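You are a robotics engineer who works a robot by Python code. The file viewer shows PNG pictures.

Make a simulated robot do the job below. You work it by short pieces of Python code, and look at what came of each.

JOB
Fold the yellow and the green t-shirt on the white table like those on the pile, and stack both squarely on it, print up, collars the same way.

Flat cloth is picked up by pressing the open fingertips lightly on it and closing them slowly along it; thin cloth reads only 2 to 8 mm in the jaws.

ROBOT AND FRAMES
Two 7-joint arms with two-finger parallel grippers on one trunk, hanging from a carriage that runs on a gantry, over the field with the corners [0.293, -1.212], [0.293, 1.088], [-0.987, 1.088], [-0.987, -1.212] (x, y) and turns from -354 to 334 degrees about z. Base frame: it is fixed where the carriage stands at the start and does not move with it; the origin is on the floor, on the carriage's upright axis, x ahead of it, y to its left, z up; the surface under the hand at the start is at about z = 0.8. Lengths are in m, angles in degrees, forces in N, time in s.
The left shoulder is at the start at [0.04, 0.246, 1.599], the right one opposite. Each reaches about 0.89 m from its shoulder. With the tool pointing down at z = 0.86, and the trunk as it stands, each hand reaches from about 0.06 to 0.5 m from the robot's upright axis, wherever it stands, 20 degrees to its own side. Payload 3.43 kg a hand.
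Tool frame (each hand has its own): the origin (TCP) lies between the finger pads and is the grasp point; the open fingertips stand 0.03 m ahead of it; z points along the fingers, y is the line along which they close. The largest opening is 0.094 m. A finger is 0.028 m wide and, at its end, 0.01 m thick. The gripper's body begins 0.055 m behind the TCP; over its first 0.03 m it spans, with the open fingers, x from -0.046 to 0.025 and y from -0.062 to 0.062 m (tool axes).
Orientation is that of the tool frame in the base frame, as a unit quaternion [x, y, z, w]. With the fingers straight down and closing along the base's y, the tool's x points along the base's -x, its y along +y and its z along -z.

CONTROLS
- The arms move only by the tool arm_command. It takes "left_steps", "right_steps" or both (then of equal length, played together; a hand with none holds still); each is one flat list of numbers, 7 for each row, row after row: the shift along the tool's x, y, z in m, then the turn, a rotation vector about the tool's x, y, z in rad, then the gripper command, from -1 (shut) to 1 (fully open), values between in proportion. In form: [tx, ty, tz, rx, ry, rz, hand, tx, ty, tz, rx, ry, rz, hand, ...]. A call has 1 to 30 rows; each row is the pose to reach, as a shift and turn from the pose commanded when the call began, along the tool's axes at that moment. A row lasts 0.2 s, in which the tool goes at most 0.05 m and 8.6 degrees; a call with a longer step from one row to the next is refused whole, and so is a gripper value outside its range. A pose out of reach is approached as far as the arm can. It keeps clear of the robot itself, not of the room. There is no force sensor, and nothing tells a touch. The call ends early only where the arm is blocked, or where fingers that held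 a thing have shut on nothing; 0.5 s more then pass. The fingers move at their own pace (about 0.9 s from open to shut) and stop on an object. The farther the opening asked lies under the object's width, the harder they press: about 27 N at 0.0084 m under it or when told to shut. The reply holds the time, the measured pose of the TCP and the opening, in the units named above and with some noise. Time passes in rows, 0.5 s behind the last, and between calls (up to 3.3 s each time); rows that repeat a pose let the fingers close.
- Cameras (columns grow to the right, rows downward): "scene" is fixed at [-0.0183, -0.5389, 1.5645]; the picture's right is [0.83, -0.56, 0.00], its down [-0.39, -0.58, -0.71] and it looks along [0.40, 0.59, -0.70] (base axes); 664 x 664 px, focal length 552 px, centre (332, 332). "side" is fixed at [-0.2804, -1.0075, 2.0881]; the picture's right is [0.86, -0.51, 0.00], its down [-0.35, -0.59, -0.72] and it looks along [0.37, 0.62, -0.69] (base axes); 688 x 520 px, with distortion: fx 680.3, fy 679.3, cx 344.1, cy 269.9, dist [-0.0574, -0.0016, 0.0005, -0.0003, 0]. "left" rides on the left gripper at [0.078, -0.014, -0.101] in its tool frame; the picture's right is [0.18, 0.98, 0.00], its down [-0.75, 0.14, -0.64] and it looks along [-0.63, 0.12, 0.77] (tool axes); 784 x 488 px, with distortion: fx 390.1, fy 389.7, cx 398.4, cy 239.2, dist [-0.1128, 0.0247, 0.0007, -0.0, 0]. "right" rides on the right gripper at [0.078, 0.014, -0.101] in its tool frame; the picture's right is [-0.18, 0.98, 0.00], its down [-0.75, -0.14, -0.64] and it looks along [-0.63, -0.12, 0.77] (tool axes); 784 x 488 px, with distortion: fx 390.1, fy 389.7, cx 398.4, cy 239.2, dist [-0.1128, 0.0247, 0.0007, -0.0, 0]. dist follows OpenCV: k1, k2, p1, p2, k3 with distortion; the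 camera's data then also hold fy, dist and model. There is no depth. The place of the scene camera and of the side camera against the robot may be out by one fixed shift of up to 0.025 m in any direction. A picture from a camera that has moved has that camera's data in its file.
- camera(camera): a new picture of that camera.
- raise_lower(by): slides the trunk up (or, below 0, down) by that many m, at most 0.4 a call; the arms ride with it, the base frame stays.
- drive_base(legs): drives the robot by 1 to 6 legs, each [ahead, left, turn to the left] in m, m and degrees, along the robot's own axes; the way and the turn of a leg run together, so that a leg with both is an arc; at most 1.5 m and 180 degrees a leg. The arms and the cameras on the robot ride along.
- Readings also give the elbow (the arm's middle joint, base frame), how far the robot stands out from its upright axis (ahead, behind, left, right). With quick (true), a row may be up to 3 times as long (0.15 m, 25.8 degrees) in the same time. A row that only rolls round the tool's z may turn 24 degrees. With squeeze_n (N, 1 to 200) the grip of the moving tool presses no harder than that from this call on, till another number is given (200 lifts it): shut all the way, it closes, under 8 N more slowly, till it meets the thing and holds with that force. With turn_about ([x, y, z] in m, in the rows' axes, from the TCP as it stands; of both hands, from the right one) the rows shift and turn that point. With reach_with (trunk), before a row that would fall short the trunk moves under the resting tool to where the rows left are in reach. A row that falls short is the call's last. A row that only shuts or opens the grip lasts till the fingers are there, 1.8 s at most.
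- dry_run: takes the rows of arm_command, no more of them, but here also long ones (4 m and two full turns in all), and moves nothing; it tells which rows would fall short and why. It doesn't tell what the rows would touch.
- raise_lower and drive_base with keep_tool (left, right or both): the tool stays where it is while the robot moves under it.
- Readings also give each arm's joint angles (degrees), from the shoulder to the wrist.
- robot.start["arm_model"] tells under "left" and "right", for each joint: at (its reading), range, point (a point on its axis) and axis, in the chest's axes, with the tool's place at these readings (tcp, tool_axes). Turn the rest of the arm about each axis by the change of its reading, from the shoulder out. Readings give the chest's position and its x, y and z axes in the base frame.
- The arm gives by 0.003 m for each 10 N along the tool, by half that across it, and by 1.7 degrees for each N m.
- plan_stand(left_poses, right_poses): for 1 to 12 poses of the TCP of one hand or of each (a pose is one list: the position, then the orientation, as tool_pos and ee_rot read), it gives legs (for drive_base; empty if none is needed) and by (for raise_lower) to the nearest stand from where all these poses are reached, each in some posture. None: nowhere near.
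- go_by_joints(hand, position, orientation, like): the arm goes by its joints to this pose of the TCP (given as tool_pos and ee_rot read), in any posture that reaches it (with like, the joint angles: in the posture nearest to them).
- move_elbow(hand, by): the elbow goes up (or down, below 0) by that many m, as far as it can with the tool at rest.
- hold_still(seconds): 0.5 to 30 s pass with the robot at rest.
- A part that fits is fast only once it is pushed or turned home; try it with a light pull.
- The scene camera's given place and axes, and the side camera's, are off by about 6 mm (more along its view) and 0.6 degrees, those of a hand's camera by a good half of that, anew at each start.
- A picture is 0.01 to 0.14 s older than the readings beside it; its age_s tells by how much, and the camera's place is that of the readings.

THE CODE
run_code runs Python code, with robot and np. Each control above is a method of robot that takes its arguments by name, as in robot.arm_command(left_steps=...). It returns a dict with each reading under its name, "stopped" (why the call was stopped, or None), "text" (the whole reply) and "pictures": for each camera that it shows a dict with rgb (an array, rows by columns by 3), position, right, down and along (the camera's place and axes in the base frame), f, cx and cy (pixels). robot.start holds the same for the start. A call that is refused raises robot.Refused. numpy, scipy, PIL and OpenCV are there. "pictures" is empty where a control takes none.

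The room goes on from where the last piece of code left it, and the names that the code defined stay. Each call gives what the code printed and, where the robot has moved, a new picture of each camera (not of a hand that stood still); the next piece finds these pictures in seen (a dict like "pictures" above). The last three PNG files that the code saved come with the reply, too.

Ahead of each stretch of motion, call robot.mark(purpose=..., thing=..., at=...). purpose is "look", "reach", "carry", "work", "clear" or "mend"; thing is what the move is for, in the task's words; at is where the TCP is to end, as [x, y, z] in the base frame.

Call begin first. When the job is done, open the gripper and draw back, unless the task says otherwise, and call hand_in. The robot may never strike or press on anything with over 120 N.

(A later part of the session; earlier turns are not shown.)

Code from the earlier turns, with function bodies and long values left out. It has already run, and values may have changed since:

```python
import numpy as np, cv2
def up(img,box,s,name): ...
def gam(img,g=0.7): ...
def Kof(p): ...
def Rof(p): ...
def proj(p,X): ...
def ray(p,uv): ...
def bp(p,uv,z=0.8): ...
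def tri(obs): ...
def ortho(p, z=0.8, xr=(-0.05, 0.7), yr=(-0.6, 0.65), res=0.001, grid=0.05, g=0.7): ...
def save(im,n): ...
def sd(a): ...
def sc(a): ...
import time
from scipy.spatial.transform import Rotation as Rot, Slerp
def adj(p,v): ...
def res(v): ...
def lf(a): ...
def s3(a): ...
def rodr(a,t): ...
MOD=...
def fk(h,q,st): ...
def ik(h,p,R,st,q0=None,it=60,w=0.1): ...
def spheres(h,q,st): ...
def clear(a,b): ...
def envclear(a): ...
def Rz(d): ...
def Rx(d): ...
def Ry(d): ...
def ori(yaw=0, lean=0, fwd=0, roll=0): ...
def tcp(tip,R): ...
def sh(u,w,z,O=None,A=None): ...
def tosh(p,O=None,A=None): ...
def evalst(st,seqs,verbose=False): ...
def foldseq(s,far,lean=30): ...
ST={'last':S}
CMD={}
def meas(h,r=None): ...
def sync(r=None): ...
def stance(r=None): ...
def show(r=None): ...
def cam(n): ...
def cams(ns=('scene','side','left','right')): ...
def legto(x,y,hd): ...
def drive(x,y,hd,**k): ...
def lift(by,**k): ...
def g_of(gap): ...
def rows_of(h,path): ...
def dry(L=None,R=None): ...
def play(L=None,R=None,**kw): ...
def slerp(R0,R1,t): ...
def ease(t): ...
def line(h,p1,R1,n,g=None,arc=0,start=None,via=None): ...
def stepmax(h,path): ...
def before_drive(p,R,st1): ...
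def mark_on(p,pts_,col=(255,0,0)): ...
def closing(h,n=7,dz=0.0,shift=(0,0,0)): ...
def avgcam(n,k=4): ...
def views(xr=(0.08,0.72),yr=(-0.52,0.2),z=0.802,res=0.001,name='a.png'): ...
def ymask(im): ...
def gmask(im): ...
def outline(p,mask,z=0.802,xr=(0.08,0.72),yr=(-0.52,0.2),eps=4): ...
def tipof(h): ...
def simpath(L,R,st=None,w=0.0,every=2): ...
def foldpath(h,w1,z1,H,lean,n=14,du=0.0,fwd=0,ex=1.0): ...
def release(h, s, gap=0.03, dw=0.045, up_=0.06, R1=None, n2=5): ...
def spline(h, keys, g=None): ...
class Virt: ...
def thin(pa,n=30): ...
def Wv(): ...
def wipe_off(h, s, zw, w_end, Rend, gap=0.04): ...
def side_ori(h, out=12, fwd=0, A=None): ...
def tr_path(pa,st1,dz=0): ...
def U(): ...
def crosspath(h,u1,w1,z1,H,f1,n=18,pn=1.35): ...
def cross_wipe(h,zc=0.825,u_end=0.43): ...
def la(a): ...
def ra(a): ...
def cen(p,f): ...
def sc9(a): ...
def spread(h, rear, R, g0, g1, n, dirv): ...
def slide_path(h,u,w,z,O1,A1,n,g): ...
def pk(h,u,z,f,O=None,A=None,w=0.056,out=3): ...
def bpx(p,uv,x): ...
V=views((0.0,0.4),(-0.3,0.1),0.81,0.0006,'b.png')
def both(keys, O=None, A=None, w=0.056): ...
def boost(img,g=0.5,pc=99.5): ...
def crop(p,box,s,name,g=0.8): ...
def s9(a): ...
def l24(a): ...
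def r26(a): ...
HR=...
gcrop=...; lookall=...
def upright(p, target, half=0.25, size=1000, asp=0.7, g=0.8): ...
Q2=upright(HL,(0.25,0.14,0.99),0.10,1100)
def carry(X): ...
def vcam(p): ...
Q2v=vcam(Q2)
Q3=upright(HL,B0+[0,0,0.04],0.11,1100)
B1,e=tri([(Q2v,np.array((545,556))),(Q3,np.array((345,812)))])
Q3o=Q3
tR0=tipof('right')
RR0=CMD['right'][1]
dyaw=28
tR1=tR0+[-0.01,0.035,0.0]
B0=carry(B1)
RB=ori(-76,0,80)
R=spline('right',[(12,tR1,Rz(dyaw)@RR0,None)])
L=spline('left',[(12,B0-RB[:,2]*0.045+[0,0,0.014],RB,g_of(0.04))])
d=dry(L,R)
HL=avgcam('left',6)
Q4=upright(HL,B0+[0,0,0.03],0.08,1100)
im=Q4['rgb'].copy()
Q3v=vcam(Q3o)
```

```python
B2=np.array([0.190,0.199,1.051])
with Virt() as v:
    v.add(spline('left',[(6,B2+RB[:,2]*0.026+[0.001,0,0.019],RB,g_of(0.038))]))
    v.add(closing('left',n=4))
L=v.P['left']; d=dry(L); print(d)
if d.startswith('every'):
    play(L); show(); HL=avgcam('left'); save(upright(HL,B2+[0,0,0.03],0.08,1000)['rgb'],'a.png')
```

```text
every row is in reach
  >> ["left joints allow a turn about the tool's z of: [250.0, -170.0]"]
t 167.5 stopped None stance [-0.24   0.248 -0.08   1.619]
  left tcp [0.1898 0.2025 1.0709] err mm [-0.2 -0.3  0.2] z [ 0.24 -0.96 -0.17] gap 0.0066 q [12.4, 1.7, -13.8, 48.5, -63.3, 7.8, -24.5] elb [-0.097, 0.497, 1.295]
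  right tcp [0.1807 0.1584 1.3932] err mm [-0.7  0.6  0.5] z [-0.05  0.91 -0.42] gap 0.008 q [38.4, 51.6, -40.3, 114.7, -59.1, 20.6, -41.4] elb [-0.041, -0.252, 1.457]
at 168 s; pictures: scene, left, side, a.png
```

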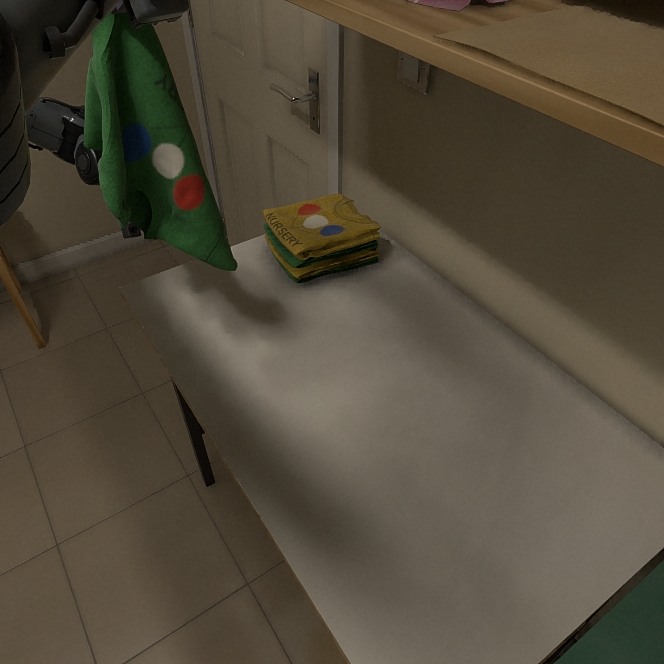

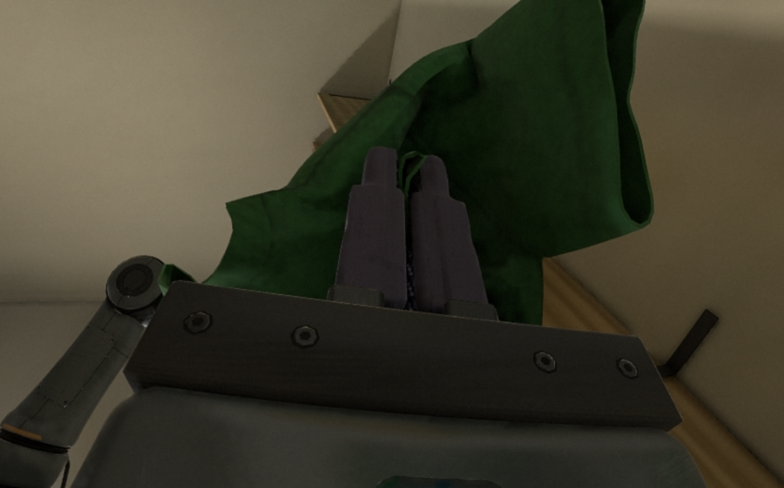

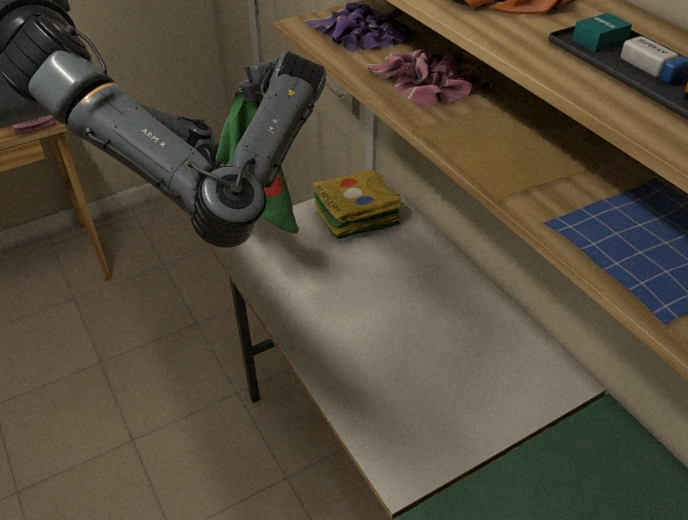

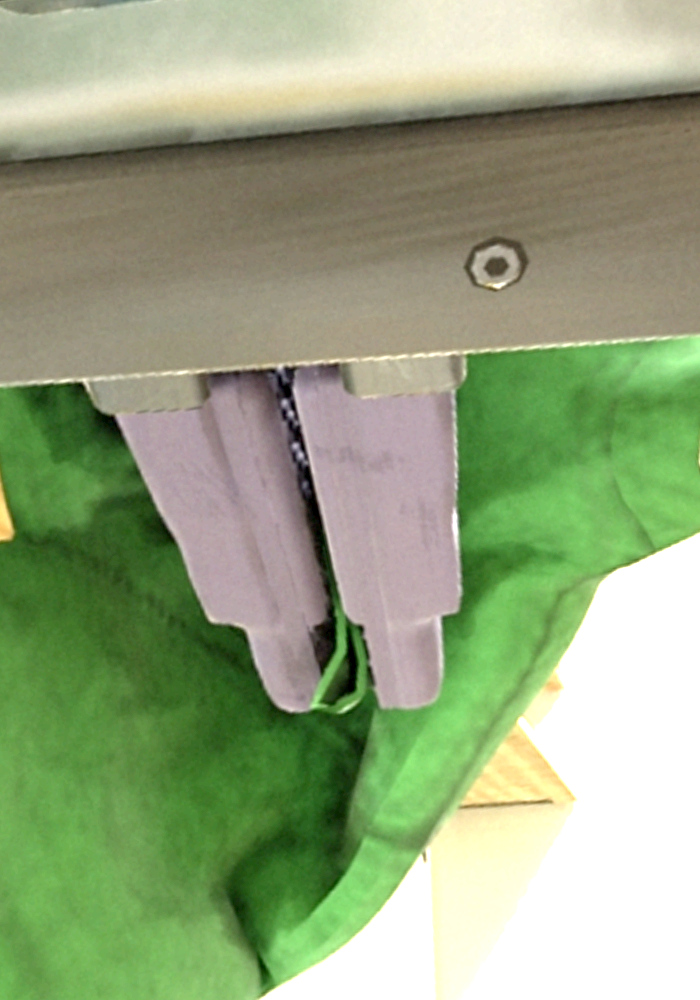

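```python
RL2=side_ori('left',0,62,-12); RR2=side_ori('right',0,68,45)
L=spline('left',[(7,(0.2,0.27,1.19),slerp(CMD['left'][1],RL2,0.5),None),(7,(0.2,0.27,1.365),RL2,None)])
R=spline('right',[(7,(0.19,0.06,1.33),slerp(CMD['right'][1],RR2,0.5),None),(7,(0.19,0.05,1.17),RR2,None)])
print([round(float(np.linalg.norm((a[0]+0.03*a[1][:,2])-(b[0]+0.03*b[1][:,2]))),3) for a,b in zip(L,R)])
d=dry(L,R); print(stepmax('left',L),stepmax('right',R),d)
if d.startswith('every') and stepmax('left',L)[1]<8.6:
    robot.mark(purpose='work',thing="open out the green t-shirt between the hands",at=list(L[-1][0]))
    play(L,R); show(); lookall(); gcrop(V['scene'],'a.png',(60,0,330,330))
```

```text
[0.301, 0.29, 0.282, 0.277, 0.272, 0.265, 0.253, 0.237, 0.225, 0.218, 0.22, 0.234, 0.259, 0.294]
(np.float64(0.027), np.float64(6.3)) (np.float64(0.03), np.float64(3.4)) every row is in reach
  >> ["left joints allow a turn about the tool's z of: [30.0, 0.0]", "right joints allow a turn about the tool's z of: [250.0, -120.0]"]
t 170.9 stopped None stance [-0.24   0.248 -0.08   1.619]
  left tcp [0.1743 0.2752 1.379 ] err mm [ 0.2 -0.3 -0.1] z [ 0.86 -0.18 -0.47] gap 0.007 q [-8.8, -8.6, -50.5, 134.7, 69.6, -47.6, -146.0] elb [-0.23, 0.42, 1.2891]
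  right tcp [0.1693 0.0305 1.1816] err mm [-1.   0.2  0.4] z [ 0.65  0.66 -0.37] gap 0.008 q [-10.9, 59.3, -35.2, 110.2, -1.9, 6.2, -52.4] elb [-0.211, -0.28, 1.429]
a.png box [60, 0, 330, 330] scale 3.03
at 173 s; pictures: scene, right, left, side, a.png
```

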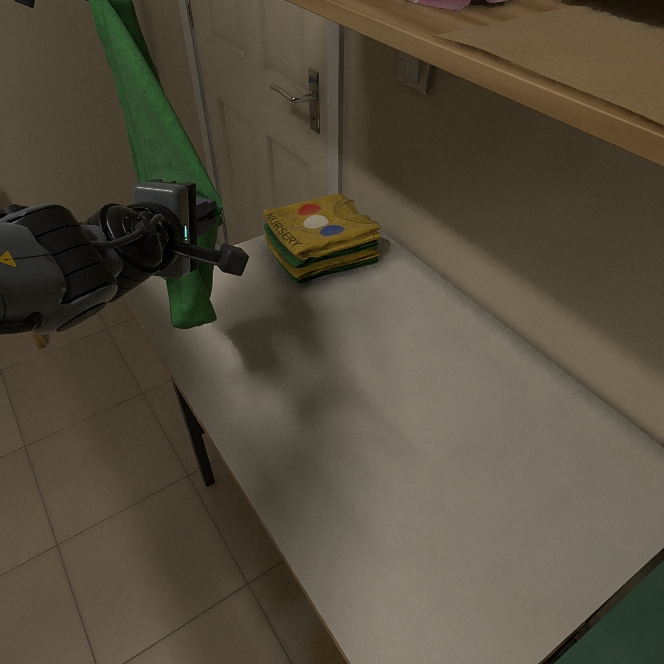

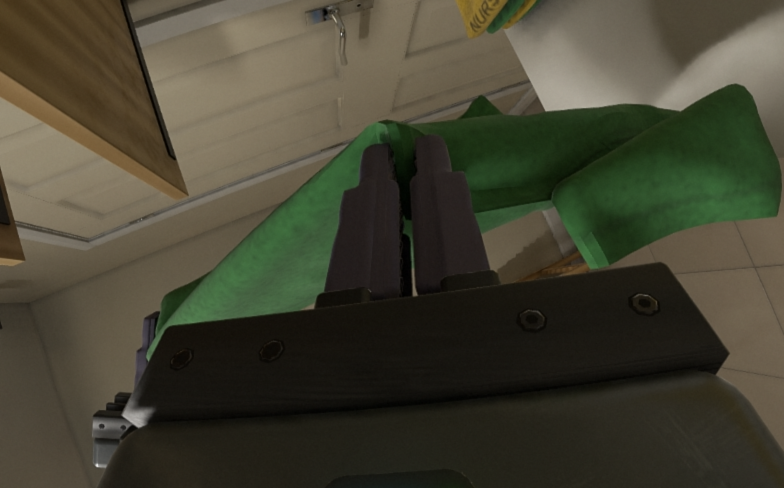

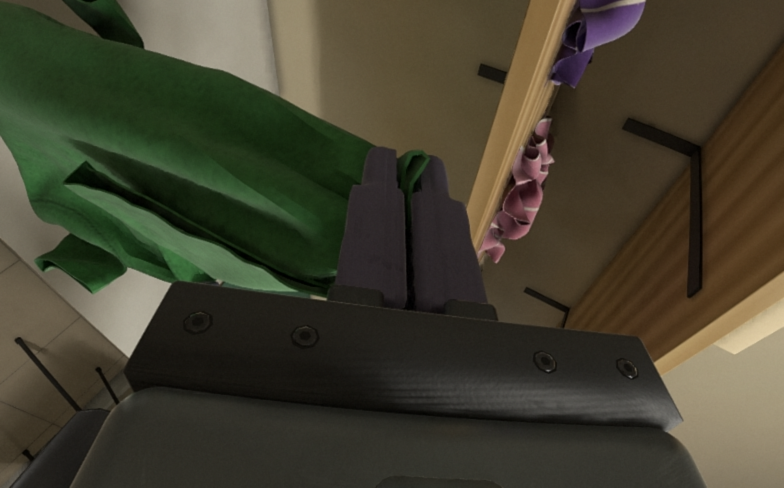

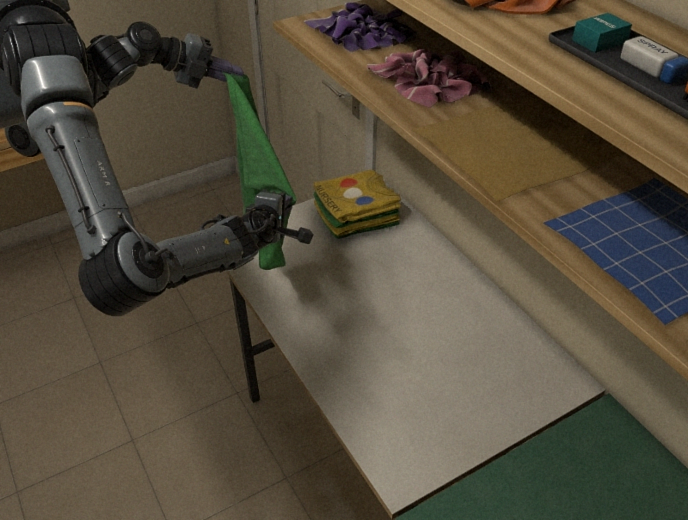

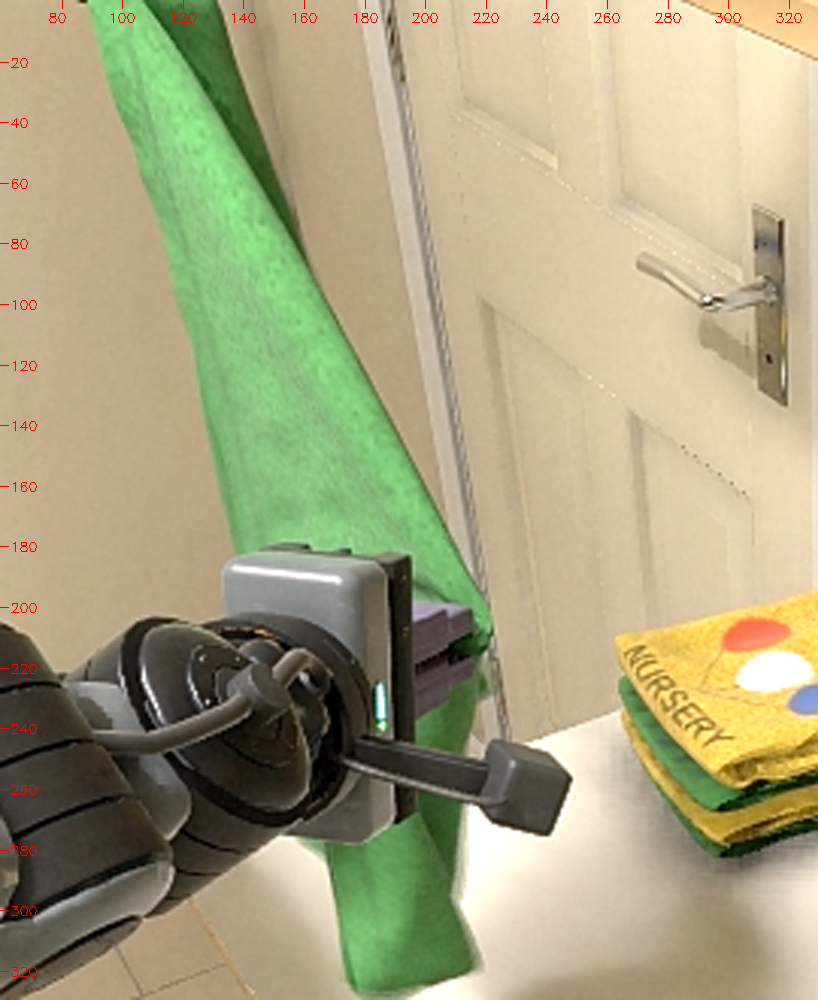

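```python
R=spline('right',[(5,(0.19,0.17,1.075),RR2,None),(2,(0.19,0.175,1.07),RR2,g_of(0.05)),(1,(0.188,0.173,1.07),RR2,None),(6,(0.10,0.07,1.075),side_ori('right',0,78,48),None)])
d=dry(None,R); print(stepmax('right',R),d)
if d.startswith('every'):
    robot.mark(purpose='reach',thing="second hem corner of the green t-shirt",at=[0.14,0.17,1.07])
    play(None,R); show(); lookall(); lookall(); gcrop(V['scene'],'a.png',(60,0,330,330))
    save(np.hstack([upright(p,(0.2,0.25,1.1),0.3,1100)['rgb'] for p in (HR,V['side'])]),'b.png'); gcrop(HL,'c.png',(0,0,400,320))
```

```text
(np.float64(0.047), np.float64(1.7)) every row is in reach
  >> ["right joints allow a turn about the tool's z of: [280.0, -120.0]"]
t 178.0 stopped None stance [-0.24   0.248 -0.074  1.619]
  left tcp [0.1749 0.2755 1.379 ] err mm [ 0.8 -0.  -0.1] z [ 0.86 -0.18 -0.47] gap 0.007 q [-8.8, -8.5, -50.4, 134.7, 69.4, -47.7, -145.9] elb [-0.23, 0.42, 1.2891]
  right tcp [0.0801 0.0484 1.0811] err mm [-0.3  0.2 -0.1] z [ 0.65  0.73 -0.21] gap 0.0497 q [-17.1, 48.0, -42.7, 92.2, 6.9, 30.3, -65.9] elb [-0.249, -0.236, 1.381]
a.png box [60, 0, 330, 330] scale 3.03
c.png box [0, 0, 400, 320] scale 2.5
at 179 s; pictures: scene, right, side, a.png, b.png, c.png
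```

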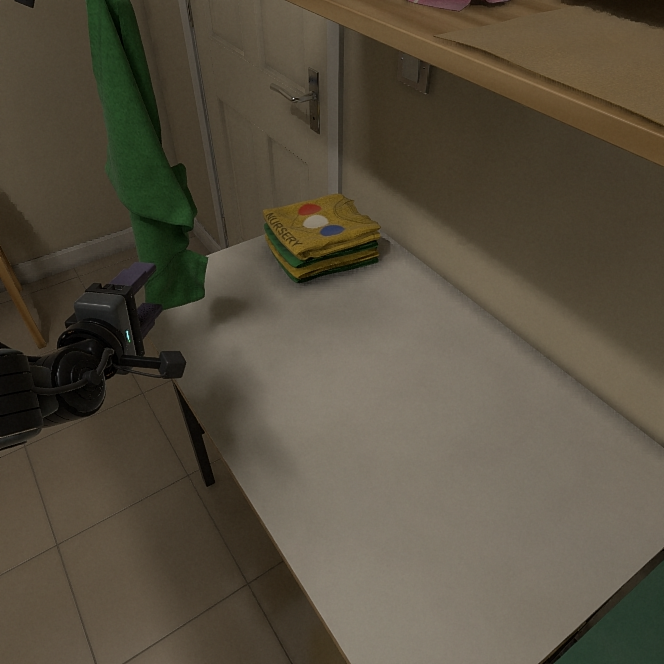

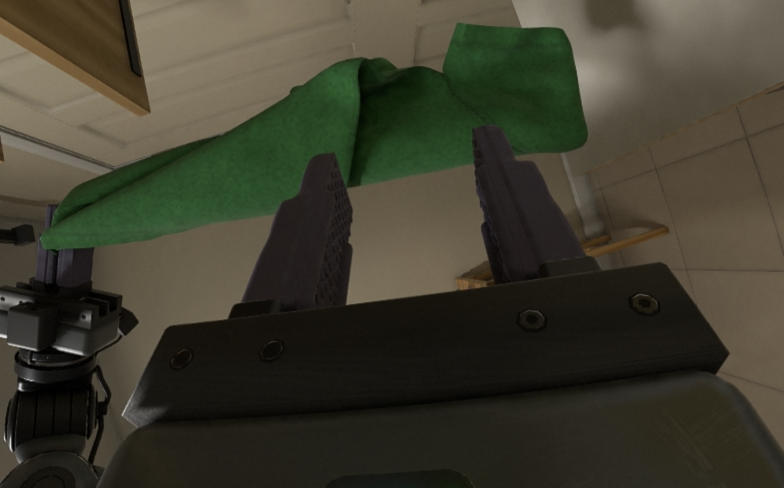

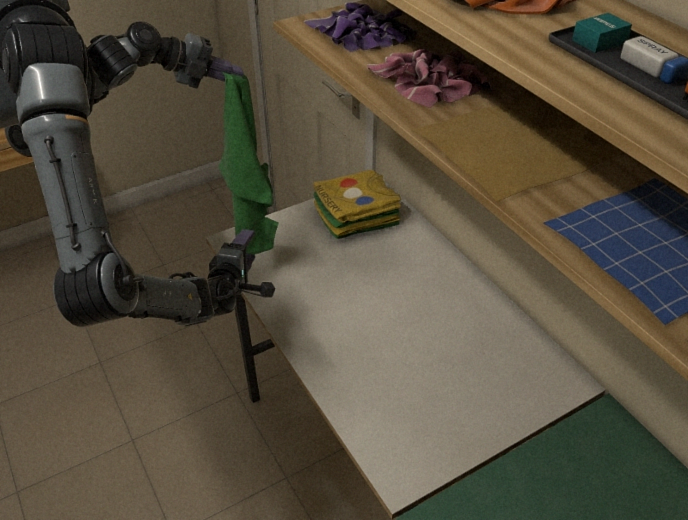

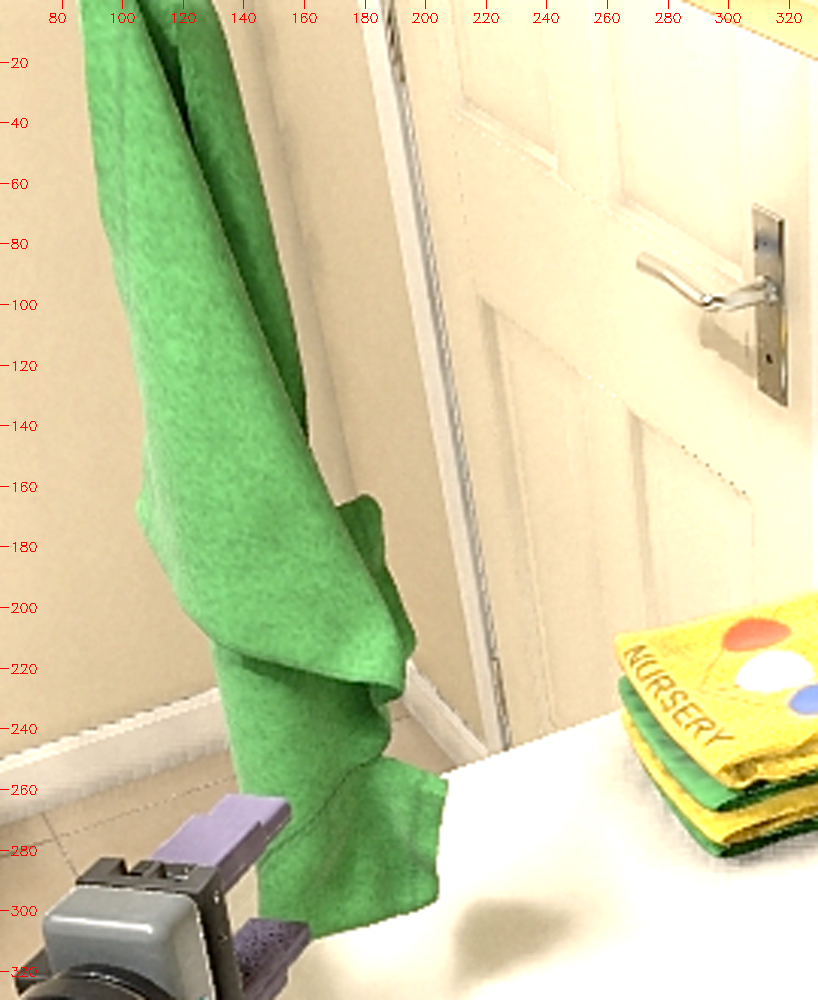

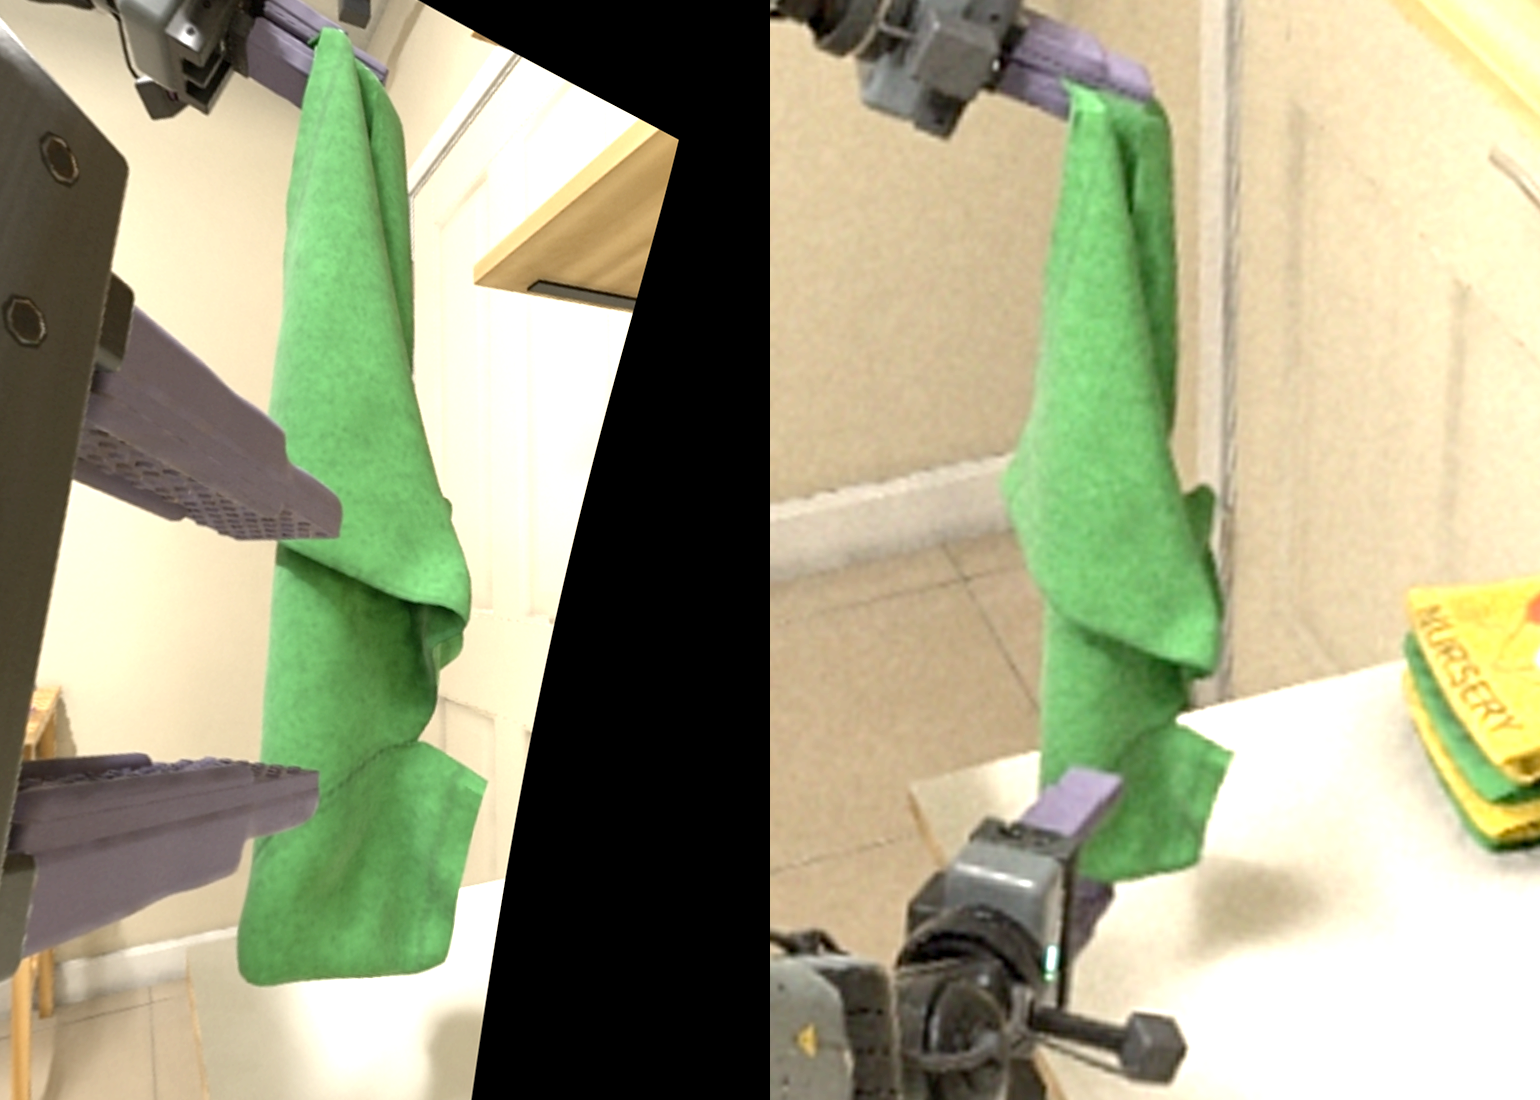

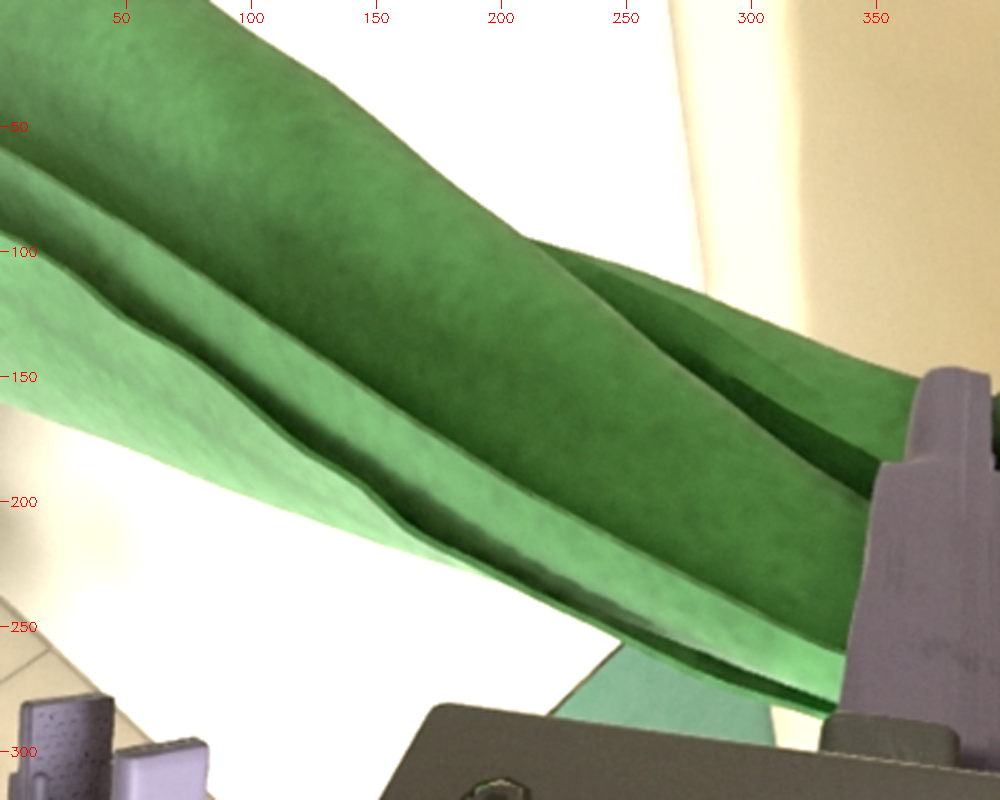

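```python
QS=upright(V['side'],(0.2,0.25,1.1),0.3,1100)
print(tri([(V['scene'],np.array((105,168))),(QS,np.array((1000-770,492)))]))
for y in [0.24,0.27,0.30,0.33]:
    r=ray(V['scene'],(105,168))[0]; X=V['scene']['position']+r*(y-V['scene']['position'][1])/r[1]; print(X.round(3),np.linalg.norm(X-tipof('left')).round(3),proj(HL,X).round())
for tip in [(0.2,0.2,1.365),(0.2,0.3,1.365)]:
  for A,f,o in [(100,20,0),(100,0,0),(100,30,-25),(80,40,0),(110,10,-30)]:
    L=spline('left',[(18,tip,side_ori('left',o,f,A),None)])
    print(tip,A,f,o,L[-1][1][:,2].round(2),stepmax('left',L),dry(L))
```

```text
(array([0.12120281, 0.26690384, 1.15071239]), [array([-1.8,  2.1]), array([ 5.5, -5. ])])
[0.12  0.24  1.166] 0.216 [[-17. 168.]]
[0.125 0.27  1.152] 0.226 [[-67. 103.]]
[0.13  0.3   1.137] 0.241 [[-1000. -1000.]]
[0.135 0.33  1.122] 0.259 [[-1000. -1000.]]
(0.2, 0.2, 1.365) 100 20 0 [-0.06  0.34 -0.94] (np.float64(0.006), np.float64(6.5)) left hand would fall short: row 1, 2, 3, 4, 5, 6, 7, 8, 9, 10, 11, 12, 13, 14, 15, 16, 17, 18 (row 1: the arm would meet the robot's body; short by 0.006 m and 6.0 degrees; another posture of the arm reaches the last pose; with reach_with the robot looks for a place from which the rows are in reach)
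(0.2, 0.2, 1.365) 100 0 0 [ 0. -0. -1.] (np.float64(0.006), np.float64(6.8)) left hand would fall short: row 1, 2, 3, 4, 5, 6, 7, 8, 9, 10, 11, 12, 13, 14, 15, 16, 17, 18 (row 1: the arm would meet the robot's body; short by 0.005 m and 6.0 degrees; another posture of the arm reaches the last pose; with reach_with the robot looks for a place from which the rows are in reach)
(0.2, 0.2, 1.365) 100 30 -25 [-0.49  0.37 -0.78] (np.float64(0.007), np.float64(7.4)) left hand would fall short: row 1, 2, 3, 4, 5, 6, 7, 8, 9, 10, 11, 12, 13, 14, 15, 16, 17, 18 (row 1: the arm would meet the robot's body; short by 0.007 m and 7.0 degrees; the last pose is in reach with the trunk moved by -0.15 m; with reach_with the robot looks for a place from which the rows are in reach)
(0.2, 0.2, 1.365) 80 40 0 [ 0.11  0.63 -0.77] (np.float64(0.006), np.float64(5.2)) left hand would fall short: row 2, 3, 4, 5, 6, 7, 8, 9, 10, 11, 12, 13, 14, 15, 16, 17, 18 (row 2: the arm would meet the robot's body; short by 0.006 m and 5.0 degrees; no clear posture reaches the last pose from here; it does with the tool turned by [-30.0, 5.0, 0.0] degrees about the base axes; with reach_with the robot looks for a place from which the rows are in reach)
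(0.2, 0.2, 1.365) 110 10 -30 [-0.52 -0.03 -0.85] (np.float64(0.007), np.float64(8.1)) left hand would fall short: row 1, 2, 3, 4, 5, 6, 7, 8, 9, 10, 11, 12, 13, 14, 15, 16, 17, 18 (row 1: the arm would meet the robot's body; short by 0.007 m and 8.0 degrees; another posture of the arm reaches the last pose; with reach_with the robot looks for a place from which the rows are in reach)
(0.2, 0.3, 1.365) 100 20 0 [-0.06  0.34 -0.94] (np.float64(0.003), np.float64(6.5)) left hand would fall short: row 2, 3, 4, 5, 6, 7, 8, 9, 10, 11, 12, 13, 14, 15, 16, 17, 18 (row 2: the arm would meet the robot's body; short by 0.001 m and 6.0 degrees; another posture of the arm reaches the last pose; with reach_with the robot looks for a place from which the rows are in reach)
(0.2, 0.3, 1.365) 100 0 0 [ 0. -0. -1.] (np.float64(0.003), np.float64(6.8)) left hand would fall short: row 1, 2, 3, 4, 5, 6, 7, 8, 9, 10, 11, 12, 13, 14, 15, 16, 17, 18 (row 1: the arm would meet the robot's body; short by 0.001 m and 6.0 degrees; another posture of the arm reaches the last pose; with reach_with the robot looks for a place from which the rows are in reach)
(0.2, 0.3, 1.365) 100 30 -25 [-0.49  0.37 -0.78] (np.float64(0.004), np.float64(7.4)) left hand would fall short: row 1, 2, 3, 4, 5, 6, 7, 8, 9, 10, 11, 12, 13, 14, 15, 16, 17, 18 (row 1: the arm would meet the robot's body; short by 0.002 m and 7.0 degrees; no clear posture reaches the last pose from here; it does with the tool turned by [-13.0, -5.0, 5.0] degrees about the base axes; with reach_with the robot looks for a place from which the rows are in reach)
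(0.2, 0.3, 1.365) 80 40 0 [ 0.11  0.63 -0.77] (np.float64(0.003), np.float64(5.2)) left hand would fall short: row 2, 3, 4, 5, 6, 7, 8, 9, 10, 11, 12, 13, 14, 15, 16, 17, 18 (row 2: the arm would meet the robot's body; short by 0.001 m and 5.0 degrees; another posture of the arm reaches the last pose; with reach_with the robot looks for a place from which the rows are in reach)
(0.2, 0.3, 1.365) 110 10 -30 [-0.52 -0.03 -0.85] (np.float64(0.005), np.float64(8.1)) left hand would fall short: row 1, 2, 3, 4, 5, 6, 7, 8, 9, 10, 11, 12, 13, 14, 15, 16, 17, 18 (row 1: the arm would meet the robot's body; short by 0.002 m and 8.0 degrees; another posture of the arm reaches the last pose; with reach_with the robot looks for a place from which the rows are in reach)
at 179 s; pictures: scene, side
```

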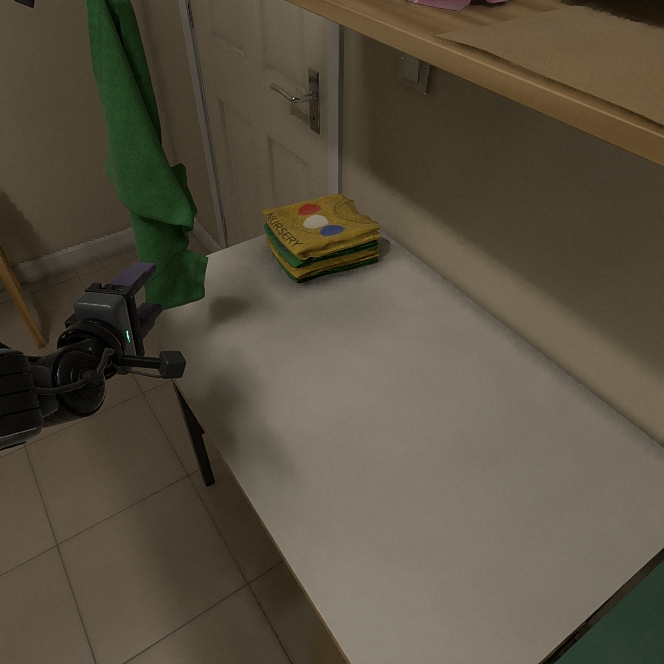

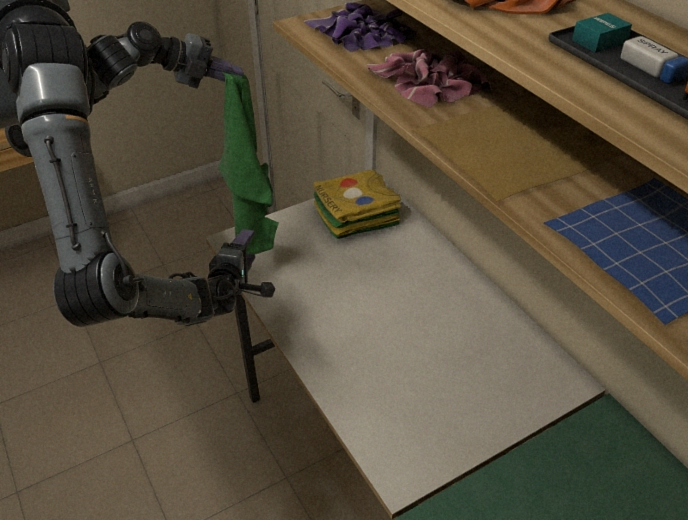

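```python
t0L=tipof('left'); R0L=CMD['left'][1]
def short(d): return d[:150]
for dx,dy,dz in [(0.15,0,0),(0.15,0,-0.12),(0.15,-0.1,-0.1),(0.2,0.0,-0.1)]:
  for A,f in [(90,20),(80,30),(60,45),(45,62)]:
    tip=t0L+[dx,dy,dz]
    L=spline('left',[(5,t0L+[dx,0,0],None,None),(16,tip,side_ori('left',0,f,A),None)])
    print((dx,dy,dz),A,f,short(dry(L)))
```

```text
(0.15, 0, 0) 90 20 left hand would fall short: row 9, 10, 11, 12, 13, 14, 15, 16, 17, 18, 19, 20, 21 (row 9: the arm would meet the robot's body; short by 0.003 m and 9.
(0.15, 0, 0) 80 30 left hand would fall short: row 9, 10, 11, 12, 13, 14, 15, 16, 17, 18, 19, 20, 21 (row 9: the arm would meet the robot's body; short by 0.002 m and 6.
(0.15, 0, 0) 60 45 left hand would fall short: row 10, 11, 12, 13, 14, 15, 16, 17, 18, 19, 20, 21 (row 10: the arm would meet the robot's body; short by 0.002 m and 5.0 
(0.15, 0, 0) 45 62 left hand would fall short: row 11, 12, 13, 14, 15, 16, 17, 18, 19, 20, 21 (row 11: the arm would meet the robot's body; short by 0.001 m and 3.0 degr
(0.15, 0, -0.12) 90 20 left hand would fall short: row 8, 9, 10, 11, 12, 13, 14, 15, 16, 17, 18, 19, 20, 21 (row 8: the arm would meet the robot's body; short by 0.001 m and
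(0.15, 0, -0.12) 80 30 left hand would fall short: row 9, 10, 11, 12, 13, 14, 15, 16, 17, 18, 19, 20, 21 (row 9: the arm would meet the robot's body; short by 0.003 m and 5.
(0.15, 0, -0.12) 60 45 left hand would fall short: row 10, 11, 12, 13, 14, 15, 16, 17, 18, 19, 20, 21 (row 10: the arm would meet the robot's body; short by 0.003 m and 3.0 
(0.15, 0, -0.12) 45 62 left hand would fall short: row 12, 13, 14, 15, 16, 17, 18, 19, 20, 21 (row 12: the arm would meet the robot's body; short by 0.007 m and 4.0 degrees;
(0.15, -0.1, -0.1) 90 20 left hand would fall short: row 8, 9, 10, 11, 12, 13, 14, 15, 16, 17, 18, 19, 20, 21 (row 8: the arm would meet the robot's body; short by 0.002 m and
(0.15, -0.1, -0.1) 80 30 left hand would fall short: row 9, 10, 11, 12, 13, 14, 15, 16, 17, 18, 19, 20, 21 (row 9: the arm would meet the robot's body; short by 0.005 m and 5.
(0.15, -0.1, -0.1) 60 45 left hand would fall short: row 10, 11, 12, 13, 14, 15, 16, 17, 18, 19, 20, 21 (row 10: the arm would meet the robot's body; short by 0.006 m and 4.0 
(0.15, -0.1, -0.1) 45 62 left hand would fall short: row 10, 11, 12, 13, 14, 15, 16, 17, 18, 19, 20, 21 (row 10: the arm would meet the robot's body; short by 0.007 m and 4.0 
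(0.2, 0.0, -0.1) 90 20 left hand would fall short: row 10, 11, 12, 13, 14, 15, 16, 17, 18, 19, 20, 21 (row 10: the arm would meet the robot's body; short by 0.002 m and 3.0 
(0.2, 0.0, -0.1) 80 30 left hand would fall short: row 11, 12, 13, 14, 15, 16, 17, 18, 19, 20, 21 (row 11: the arm would meet the robot's body; short by 0.005 m and 7.0 degr
(0.2, 0.0, -0.1) 60 45 left hand would fall short: row 12, 13, 14, 15, 16, 17, 18, 19, 20, 21 (row 12: the arm would meet the robot's body; short by 0.004 m and 3.0 degrees;
(0.2, 0.0, -0.1) 45 62 left hand would fall short: row 14, 15, 16, 17, 18, 19, 20, 21 (row 14: the arm would meet the robot's body; short by 0.005 m and 3.0 degrees; another
at 179 s; pictures: scene, side
```

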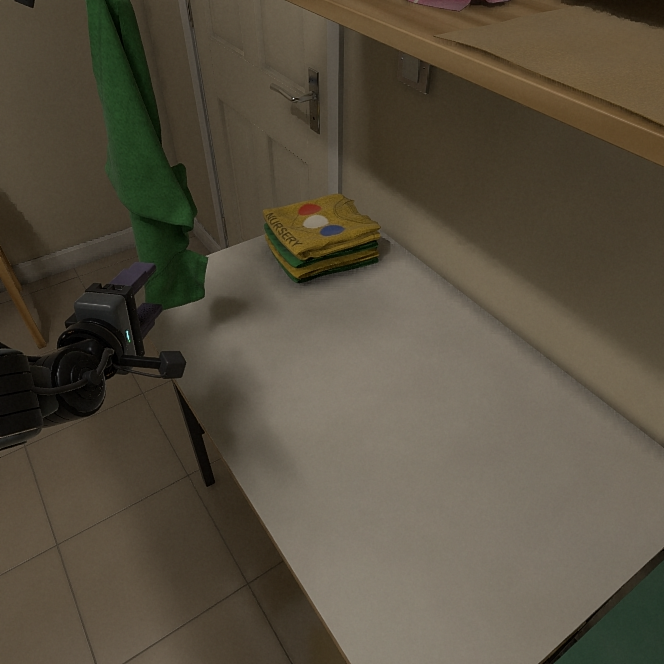

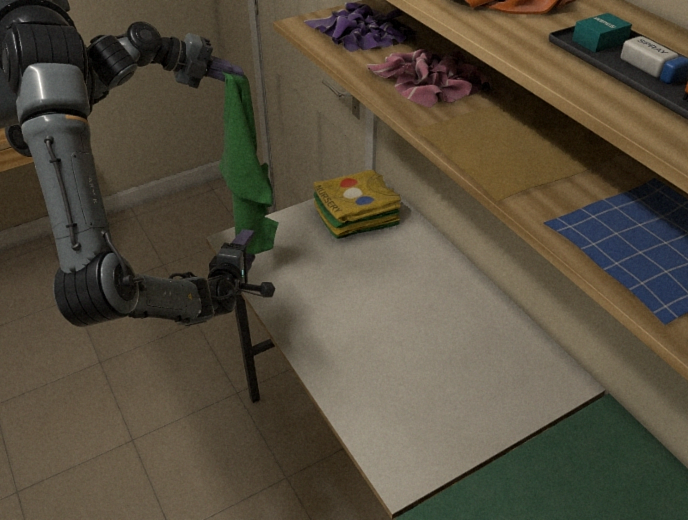

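```python
def manifold(h,p,R,st,q0,dirn=1,n=60):
    m=MOD[h]; q=q0.copy(); out=[]; prev=None
    for k in range(n):
        for _ in range(6):
            x,Rx_,ps,axs=fk(h,q,st); e=np.r_[p-x,0.3*Rot.from_matrix(R@Rx_.T).as_rotvec()]
            J=np.vstack([np.cross(axs,x-ps).T,0.3*axs.T]); q=q+np.linalg.pinv(J)@e
        out.append((q.copy(),ps[3].copy()))
        nv=np.linalg.svd(J)[2][-1]
        if prev is None: nv*=dirn*np.sign(nv[1])
        elif nv@prev<0: nv=-nv
        prev=nv; q=q+nv*0.1
        if (q<m['rng'][:,0]).any() or (q>m['rng'][:,1]).any(): break
    return out
q0=np.radians(ST['last']['left_joint angles'])
for q,el in manifold('left',*CMD['left'],stance(),q0)[::3]: print(np.degrees(q).round(),el.round(2))
print()
for st in [stance(),(-0.36,0.248,0,1.62)]:
  for A,f in [(100,15),(80,30),(60,45)]:
    R=side_ori('left',0,f,A); p=tcp((0.2,0.27,1.365),R)
    for qi in ([20,70,-10,110,0,-80,0],[40,60,-40,100,60,-60,0],[20,90,-10,110,-50,-80,60]):
        q,e=ik('left',p,R,st,np.radians(qi),w=0.0); print(st[0],A,f,np.degrees(q).round(),round(e,3),fk('left',q,st)[2][3].round(2))
```

```text
[  -9.   -8.  -51.  135.   69.  -48. -145.] [-0.23  0.42  1.29]
[  -0.   -1.  -57.  134.   80.  -50. -142.] [-0.18  0.46  1.28]

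-0.2395 100 15 [  39.   -8.  -40.  102.    9. -113.   40.] 0.308 [0.03 0.42 1.37]
-0.2395 100 15 [  39.   -8.  -41.  102.   10. -113.   39.] 0.309 [0.03 0.43 1.38]
-0.2395 100 15 [  38.   -9.  -40.  102.    8. -113.   40.] 0.307 [0.03 0.42 1.37]
-0.2395 80 30 [  44.   -6.  -53.  100.    5. -113.   28.] 0.323 [0.05 0.43 1.39]
-0.2395 80 30 [  45.   -6.  -54.  100.    8. -113.   27.] 0.324 [0.05 0.43 1.39]
-0.2395 80 30 [  43.   -7.  -52.  100.    5. -113.   28.] 0.323 [0.04 0.43 1.39]
-0.2395 60 45 [  48.   -2.  -68.  104.    2. -113.   20.] 0.296 [0.06 0.45 1.4 ]
-0.2395 60 45 [  49.   -1.  -70.  104.    4. -113.   19.] 0.296 [0.06 0.46 1.41]
-0.2395 60 45 [  47.   -2.  -67.  104.    1. -113.   21.] 0.295 [0.06 0.45 1.4 ]
-0.36 100 15 [  50.  -12.  -33.   73.   10. -113.   31.] 0.157 [-0.05  0.41  1.43]
-0.36 100 15 [  50.  -12.  -34.   73.   10. -113.   31.] 0.157 [-0.05  0.41  1.43]
-0.36 100 15 [  50.  -12.  -33.   73.   10. -113.   31.] 0.157 [-0.05  0.41  1.43]
-0.36 80 30 [  53.   -9.  -47.   72.    6. -113.   19.] 0.159 [-0.04  0.42  1.44]
-0.36 80 30 [  53.   -9.  -48.   72.    7. -113.   19.] 0.159 [-0.04  0.42  1.44]
-0.36 80 30 [  53.   -9.  -47.   72.    6. -113.   19.] 0.159 [-0.04  0.42  1.44]
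-0.36 60 45 [  54.   -3.  -63.   80.    3. -113.   12.] 0.13 [-0.04  0.45  1.44]
-0.36 60 45 [  55.   -3.  -63.   80.    3. -113.   11.] 0.13 [-0.04  0.45  1.44]
-0.36 60 45 [  54.   -3.  -63.   80.    3. -113.   12.] 0.13 [-0.04  0.45  1.44]
at 179 s; pictures: none, as the robot has not moved
```

```python
for dx,dy,z in [(0.03,0.0,1.19),(0.06,0.03,1.19),(0.0,0.03,1.17),(0.06,0.0,1.22)]:
  for A,f in [(100,10),(100,0)]:
    tip=np.r_[t0L[:2]+[dx,dy],z]
    L=spline('left',[(8,tip+[0,0,0.02],side_ori('left',0,20,-12),None),(15,tip,side_ori('left',0,f,A),None)])
    print((dx,dy,z),A,f,stepmax('left',L),short(dry(L)))
```

```text
(0.03, 0.0, 1.19) 100 10 (np.float64(0.025), np.float64(7.5)) left hand would fall short: row 3, 4, 5, 6, 7, 8, 9, 10, 11, 12, 13, 14, 15, 16, 17, 18, 19, 20, 21, 22, 23 (row 3: the arm would meet the robot's bod
(0.03, 0.0, 1.19) 100 0 (np.float64(0.025), np.float64(7.5)) left hand would fall short: row 3, 4, 5, 6, 7, 8, 9, 10, 11, 12, 13, 14, 15, 16, 17, 18, 19, 20, 21, 22, 23 (row 3: the arm would meet the robot's bod
(0.06, 0.03, 1.19) 100 10 (np.float64(0.027), np.float64(7.5)) left hand would fall short: row 4, 5, 6, 7, 8, 9, 10, 11, 12, 13, 14, 15, 16, 17, 18, 19, 20, 21, 22, 23 (row 4: the arm would meet the robot's body; 
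(0.06, 0.03, 1.19) 100 0 (np.float64(0.027), np.float64(7.5)) left hand would fall short: row 4, 5, 6, 7, 8, 9, 10, 11, 12, 13, 14, 15, 16, 17, 18, 19, 20, 21, 22, 23 (row 4: the arm would meet the robot's body; 
(0.0, 0.03, 1.17) 100 10 (np.float64(0.028), np.float64(7.5)) left hand would fall short: row 5, 6, 7, 8, 9, 10, 11, 12, 13, 14, 15, 16, 17, 18, 19, 20, 21, 22, 23 (row 5: the arm would meet the robot's body; sho
(0.0, 0.03, 1.17) 100 0 (np.float64(0.028), np.float64(7.5)) left hand would fall short: row 5, 6, 7, 8, 9, 10, 11, 12, 13, 14, 15, 16, 17, 18, 19, 20, 21, 22, 23 (row 5: the arm would meet the robot's body; sho
(0.06, 0.0, 1.22) 100 10 (np.float64(0.022), np.float64(7.5)) left hand would fall short: row 2, 3, 4, 5, 6, 7, 8, 9, 10, 11, 12, 13, 14, 15, 16, 17, 18, 19, 20, 21, 22, 23 (row 2: the arm would meet the robot's 
(0.06, 0.0, 1.22) 100 0 (np.float64(0.022), np.float64(7.5)) left hand would fall short: row 2, 3, 4, 5, 6, 7, 8, 9, 10, 11, 12, 13, 14, 15, 16, 17, 18, 19, 20, 21, 22, 23 (row 2: the arm would meet the robot's
at 179 s; pictures: scene, side
```

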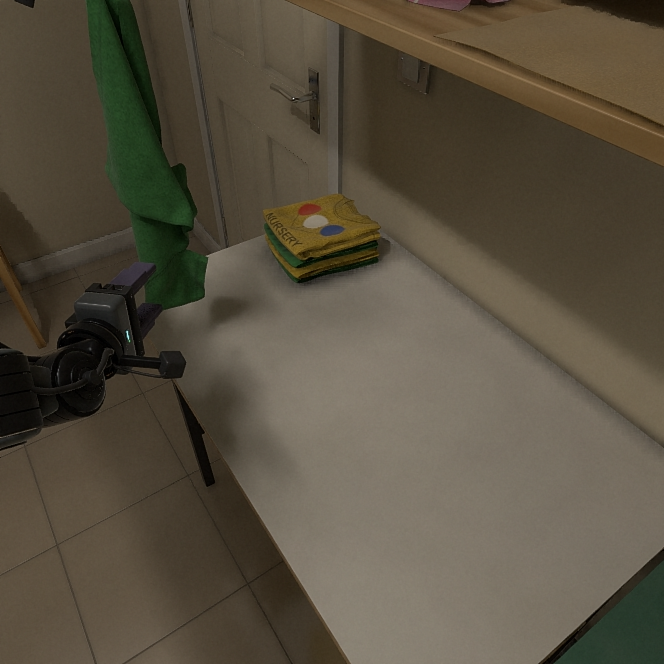

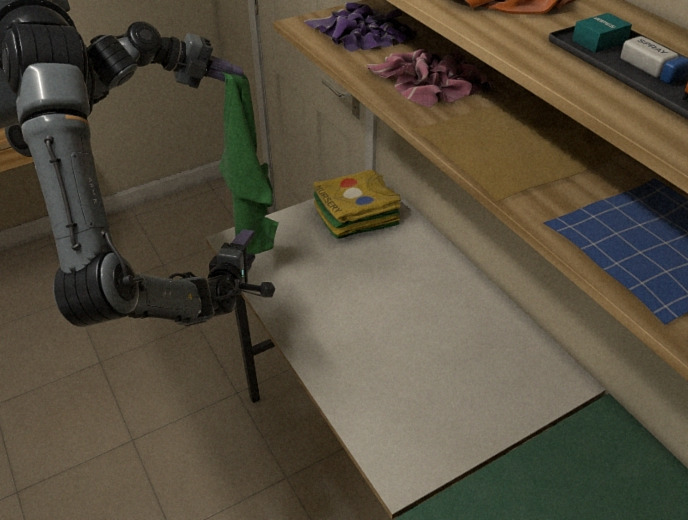

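```python
for dx,dy,z in [(0.03,0.06,1.19),(0.03,0.0,1.19),(0.06,0.1,1.19)]:
  for A1_,f1 in [(-40,55),(-30,62),(-12,62)]:
    tip=np.r_[t0L[:2]+[dx,dy],z]
    L=spline('left',[(6,tip+[0,0,0.02],side_ori('left',0,f1,A1_),None),(6,tip,side_ori('left',0,15,A1_+10),None),(16,tip,side_ori('left',0,0,100),None)])
    print((dx,dy,z),A1_,f1,stepmax('left',L),short(dry(L)))
```

```text
(0.03, 0.06, 1.19) -40 55 (np.float64(0.04), np.float64(8.2)) every row is in reach
(0.03, 0.06, 1.19) -30 62 (np.float64(0.041), np.float64(8.0)) left hand would fall short: row 20, 21, 22, 23, 24, 25, 26, 27, 28 (row 20: the arm would meet the robot's body; short by 0.0 m and 3.0 degrees; anoth
(0.03, 0.06, 1.19) -12 62 (np.float64(0.04), np.float64(8.0)) left hand would fall short: row 19, 20, 21, 22, 23, 24, 25, 26, 27, 28 (row 19: the arm would meet the robot's body; short by 0.001 m and 6.0 degrees;
(0.03, 0.0, 1.19) -40 55 (np.float64(0.037), np.float64(8.2)) left hand would fall short: row 11, 21, 22, 23, 24, 25, 26, 27, 28 (row 11: the arm would meet the robot's body; short by 0.001 m and 3.0 degrees; ano
(0.03, 0.0, 1.19) -30 62 (np.float64(0.037), np.float64(8.0)) left hand would fall short: row 19, 20, 21, 22, 23, 24, 25, 26, 27, 28 (row 19: the arm would meet the robot's body; short by 0.0 m and 5.0 degrees; a
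(0.03, 0.0, 1.19) -12 62 (np.float64(0.037), np.float64(8.0)) left hand would fall short: row 18, 19, 20, 21, 22, 23, 24, 25, 26, 27, 28 (row 18: the arm would meet the robot's body; short by 0.0 m and 3.0 degree
(0.06, 0.1, 1.19) -40 55 (np.float64(0.047), np.float64(8.2)) every row is in reach
(0.06, 0.1, 1.19) -30 62 (np.float64(0.047), np.float64(8.0)) every row is in reach
(0.06, 0.1, 1.19) -12 62 (np.float64(0.046), np.float64(8.0)) left hand would fall short: row 20, 21, 22, 23, 24, 25, 26, 27, 28 (row 20: the arm would meet the robot's body; short by 0.0 m and 5.0 degrees; anoth
at 179 s; pictures: scene, side
```

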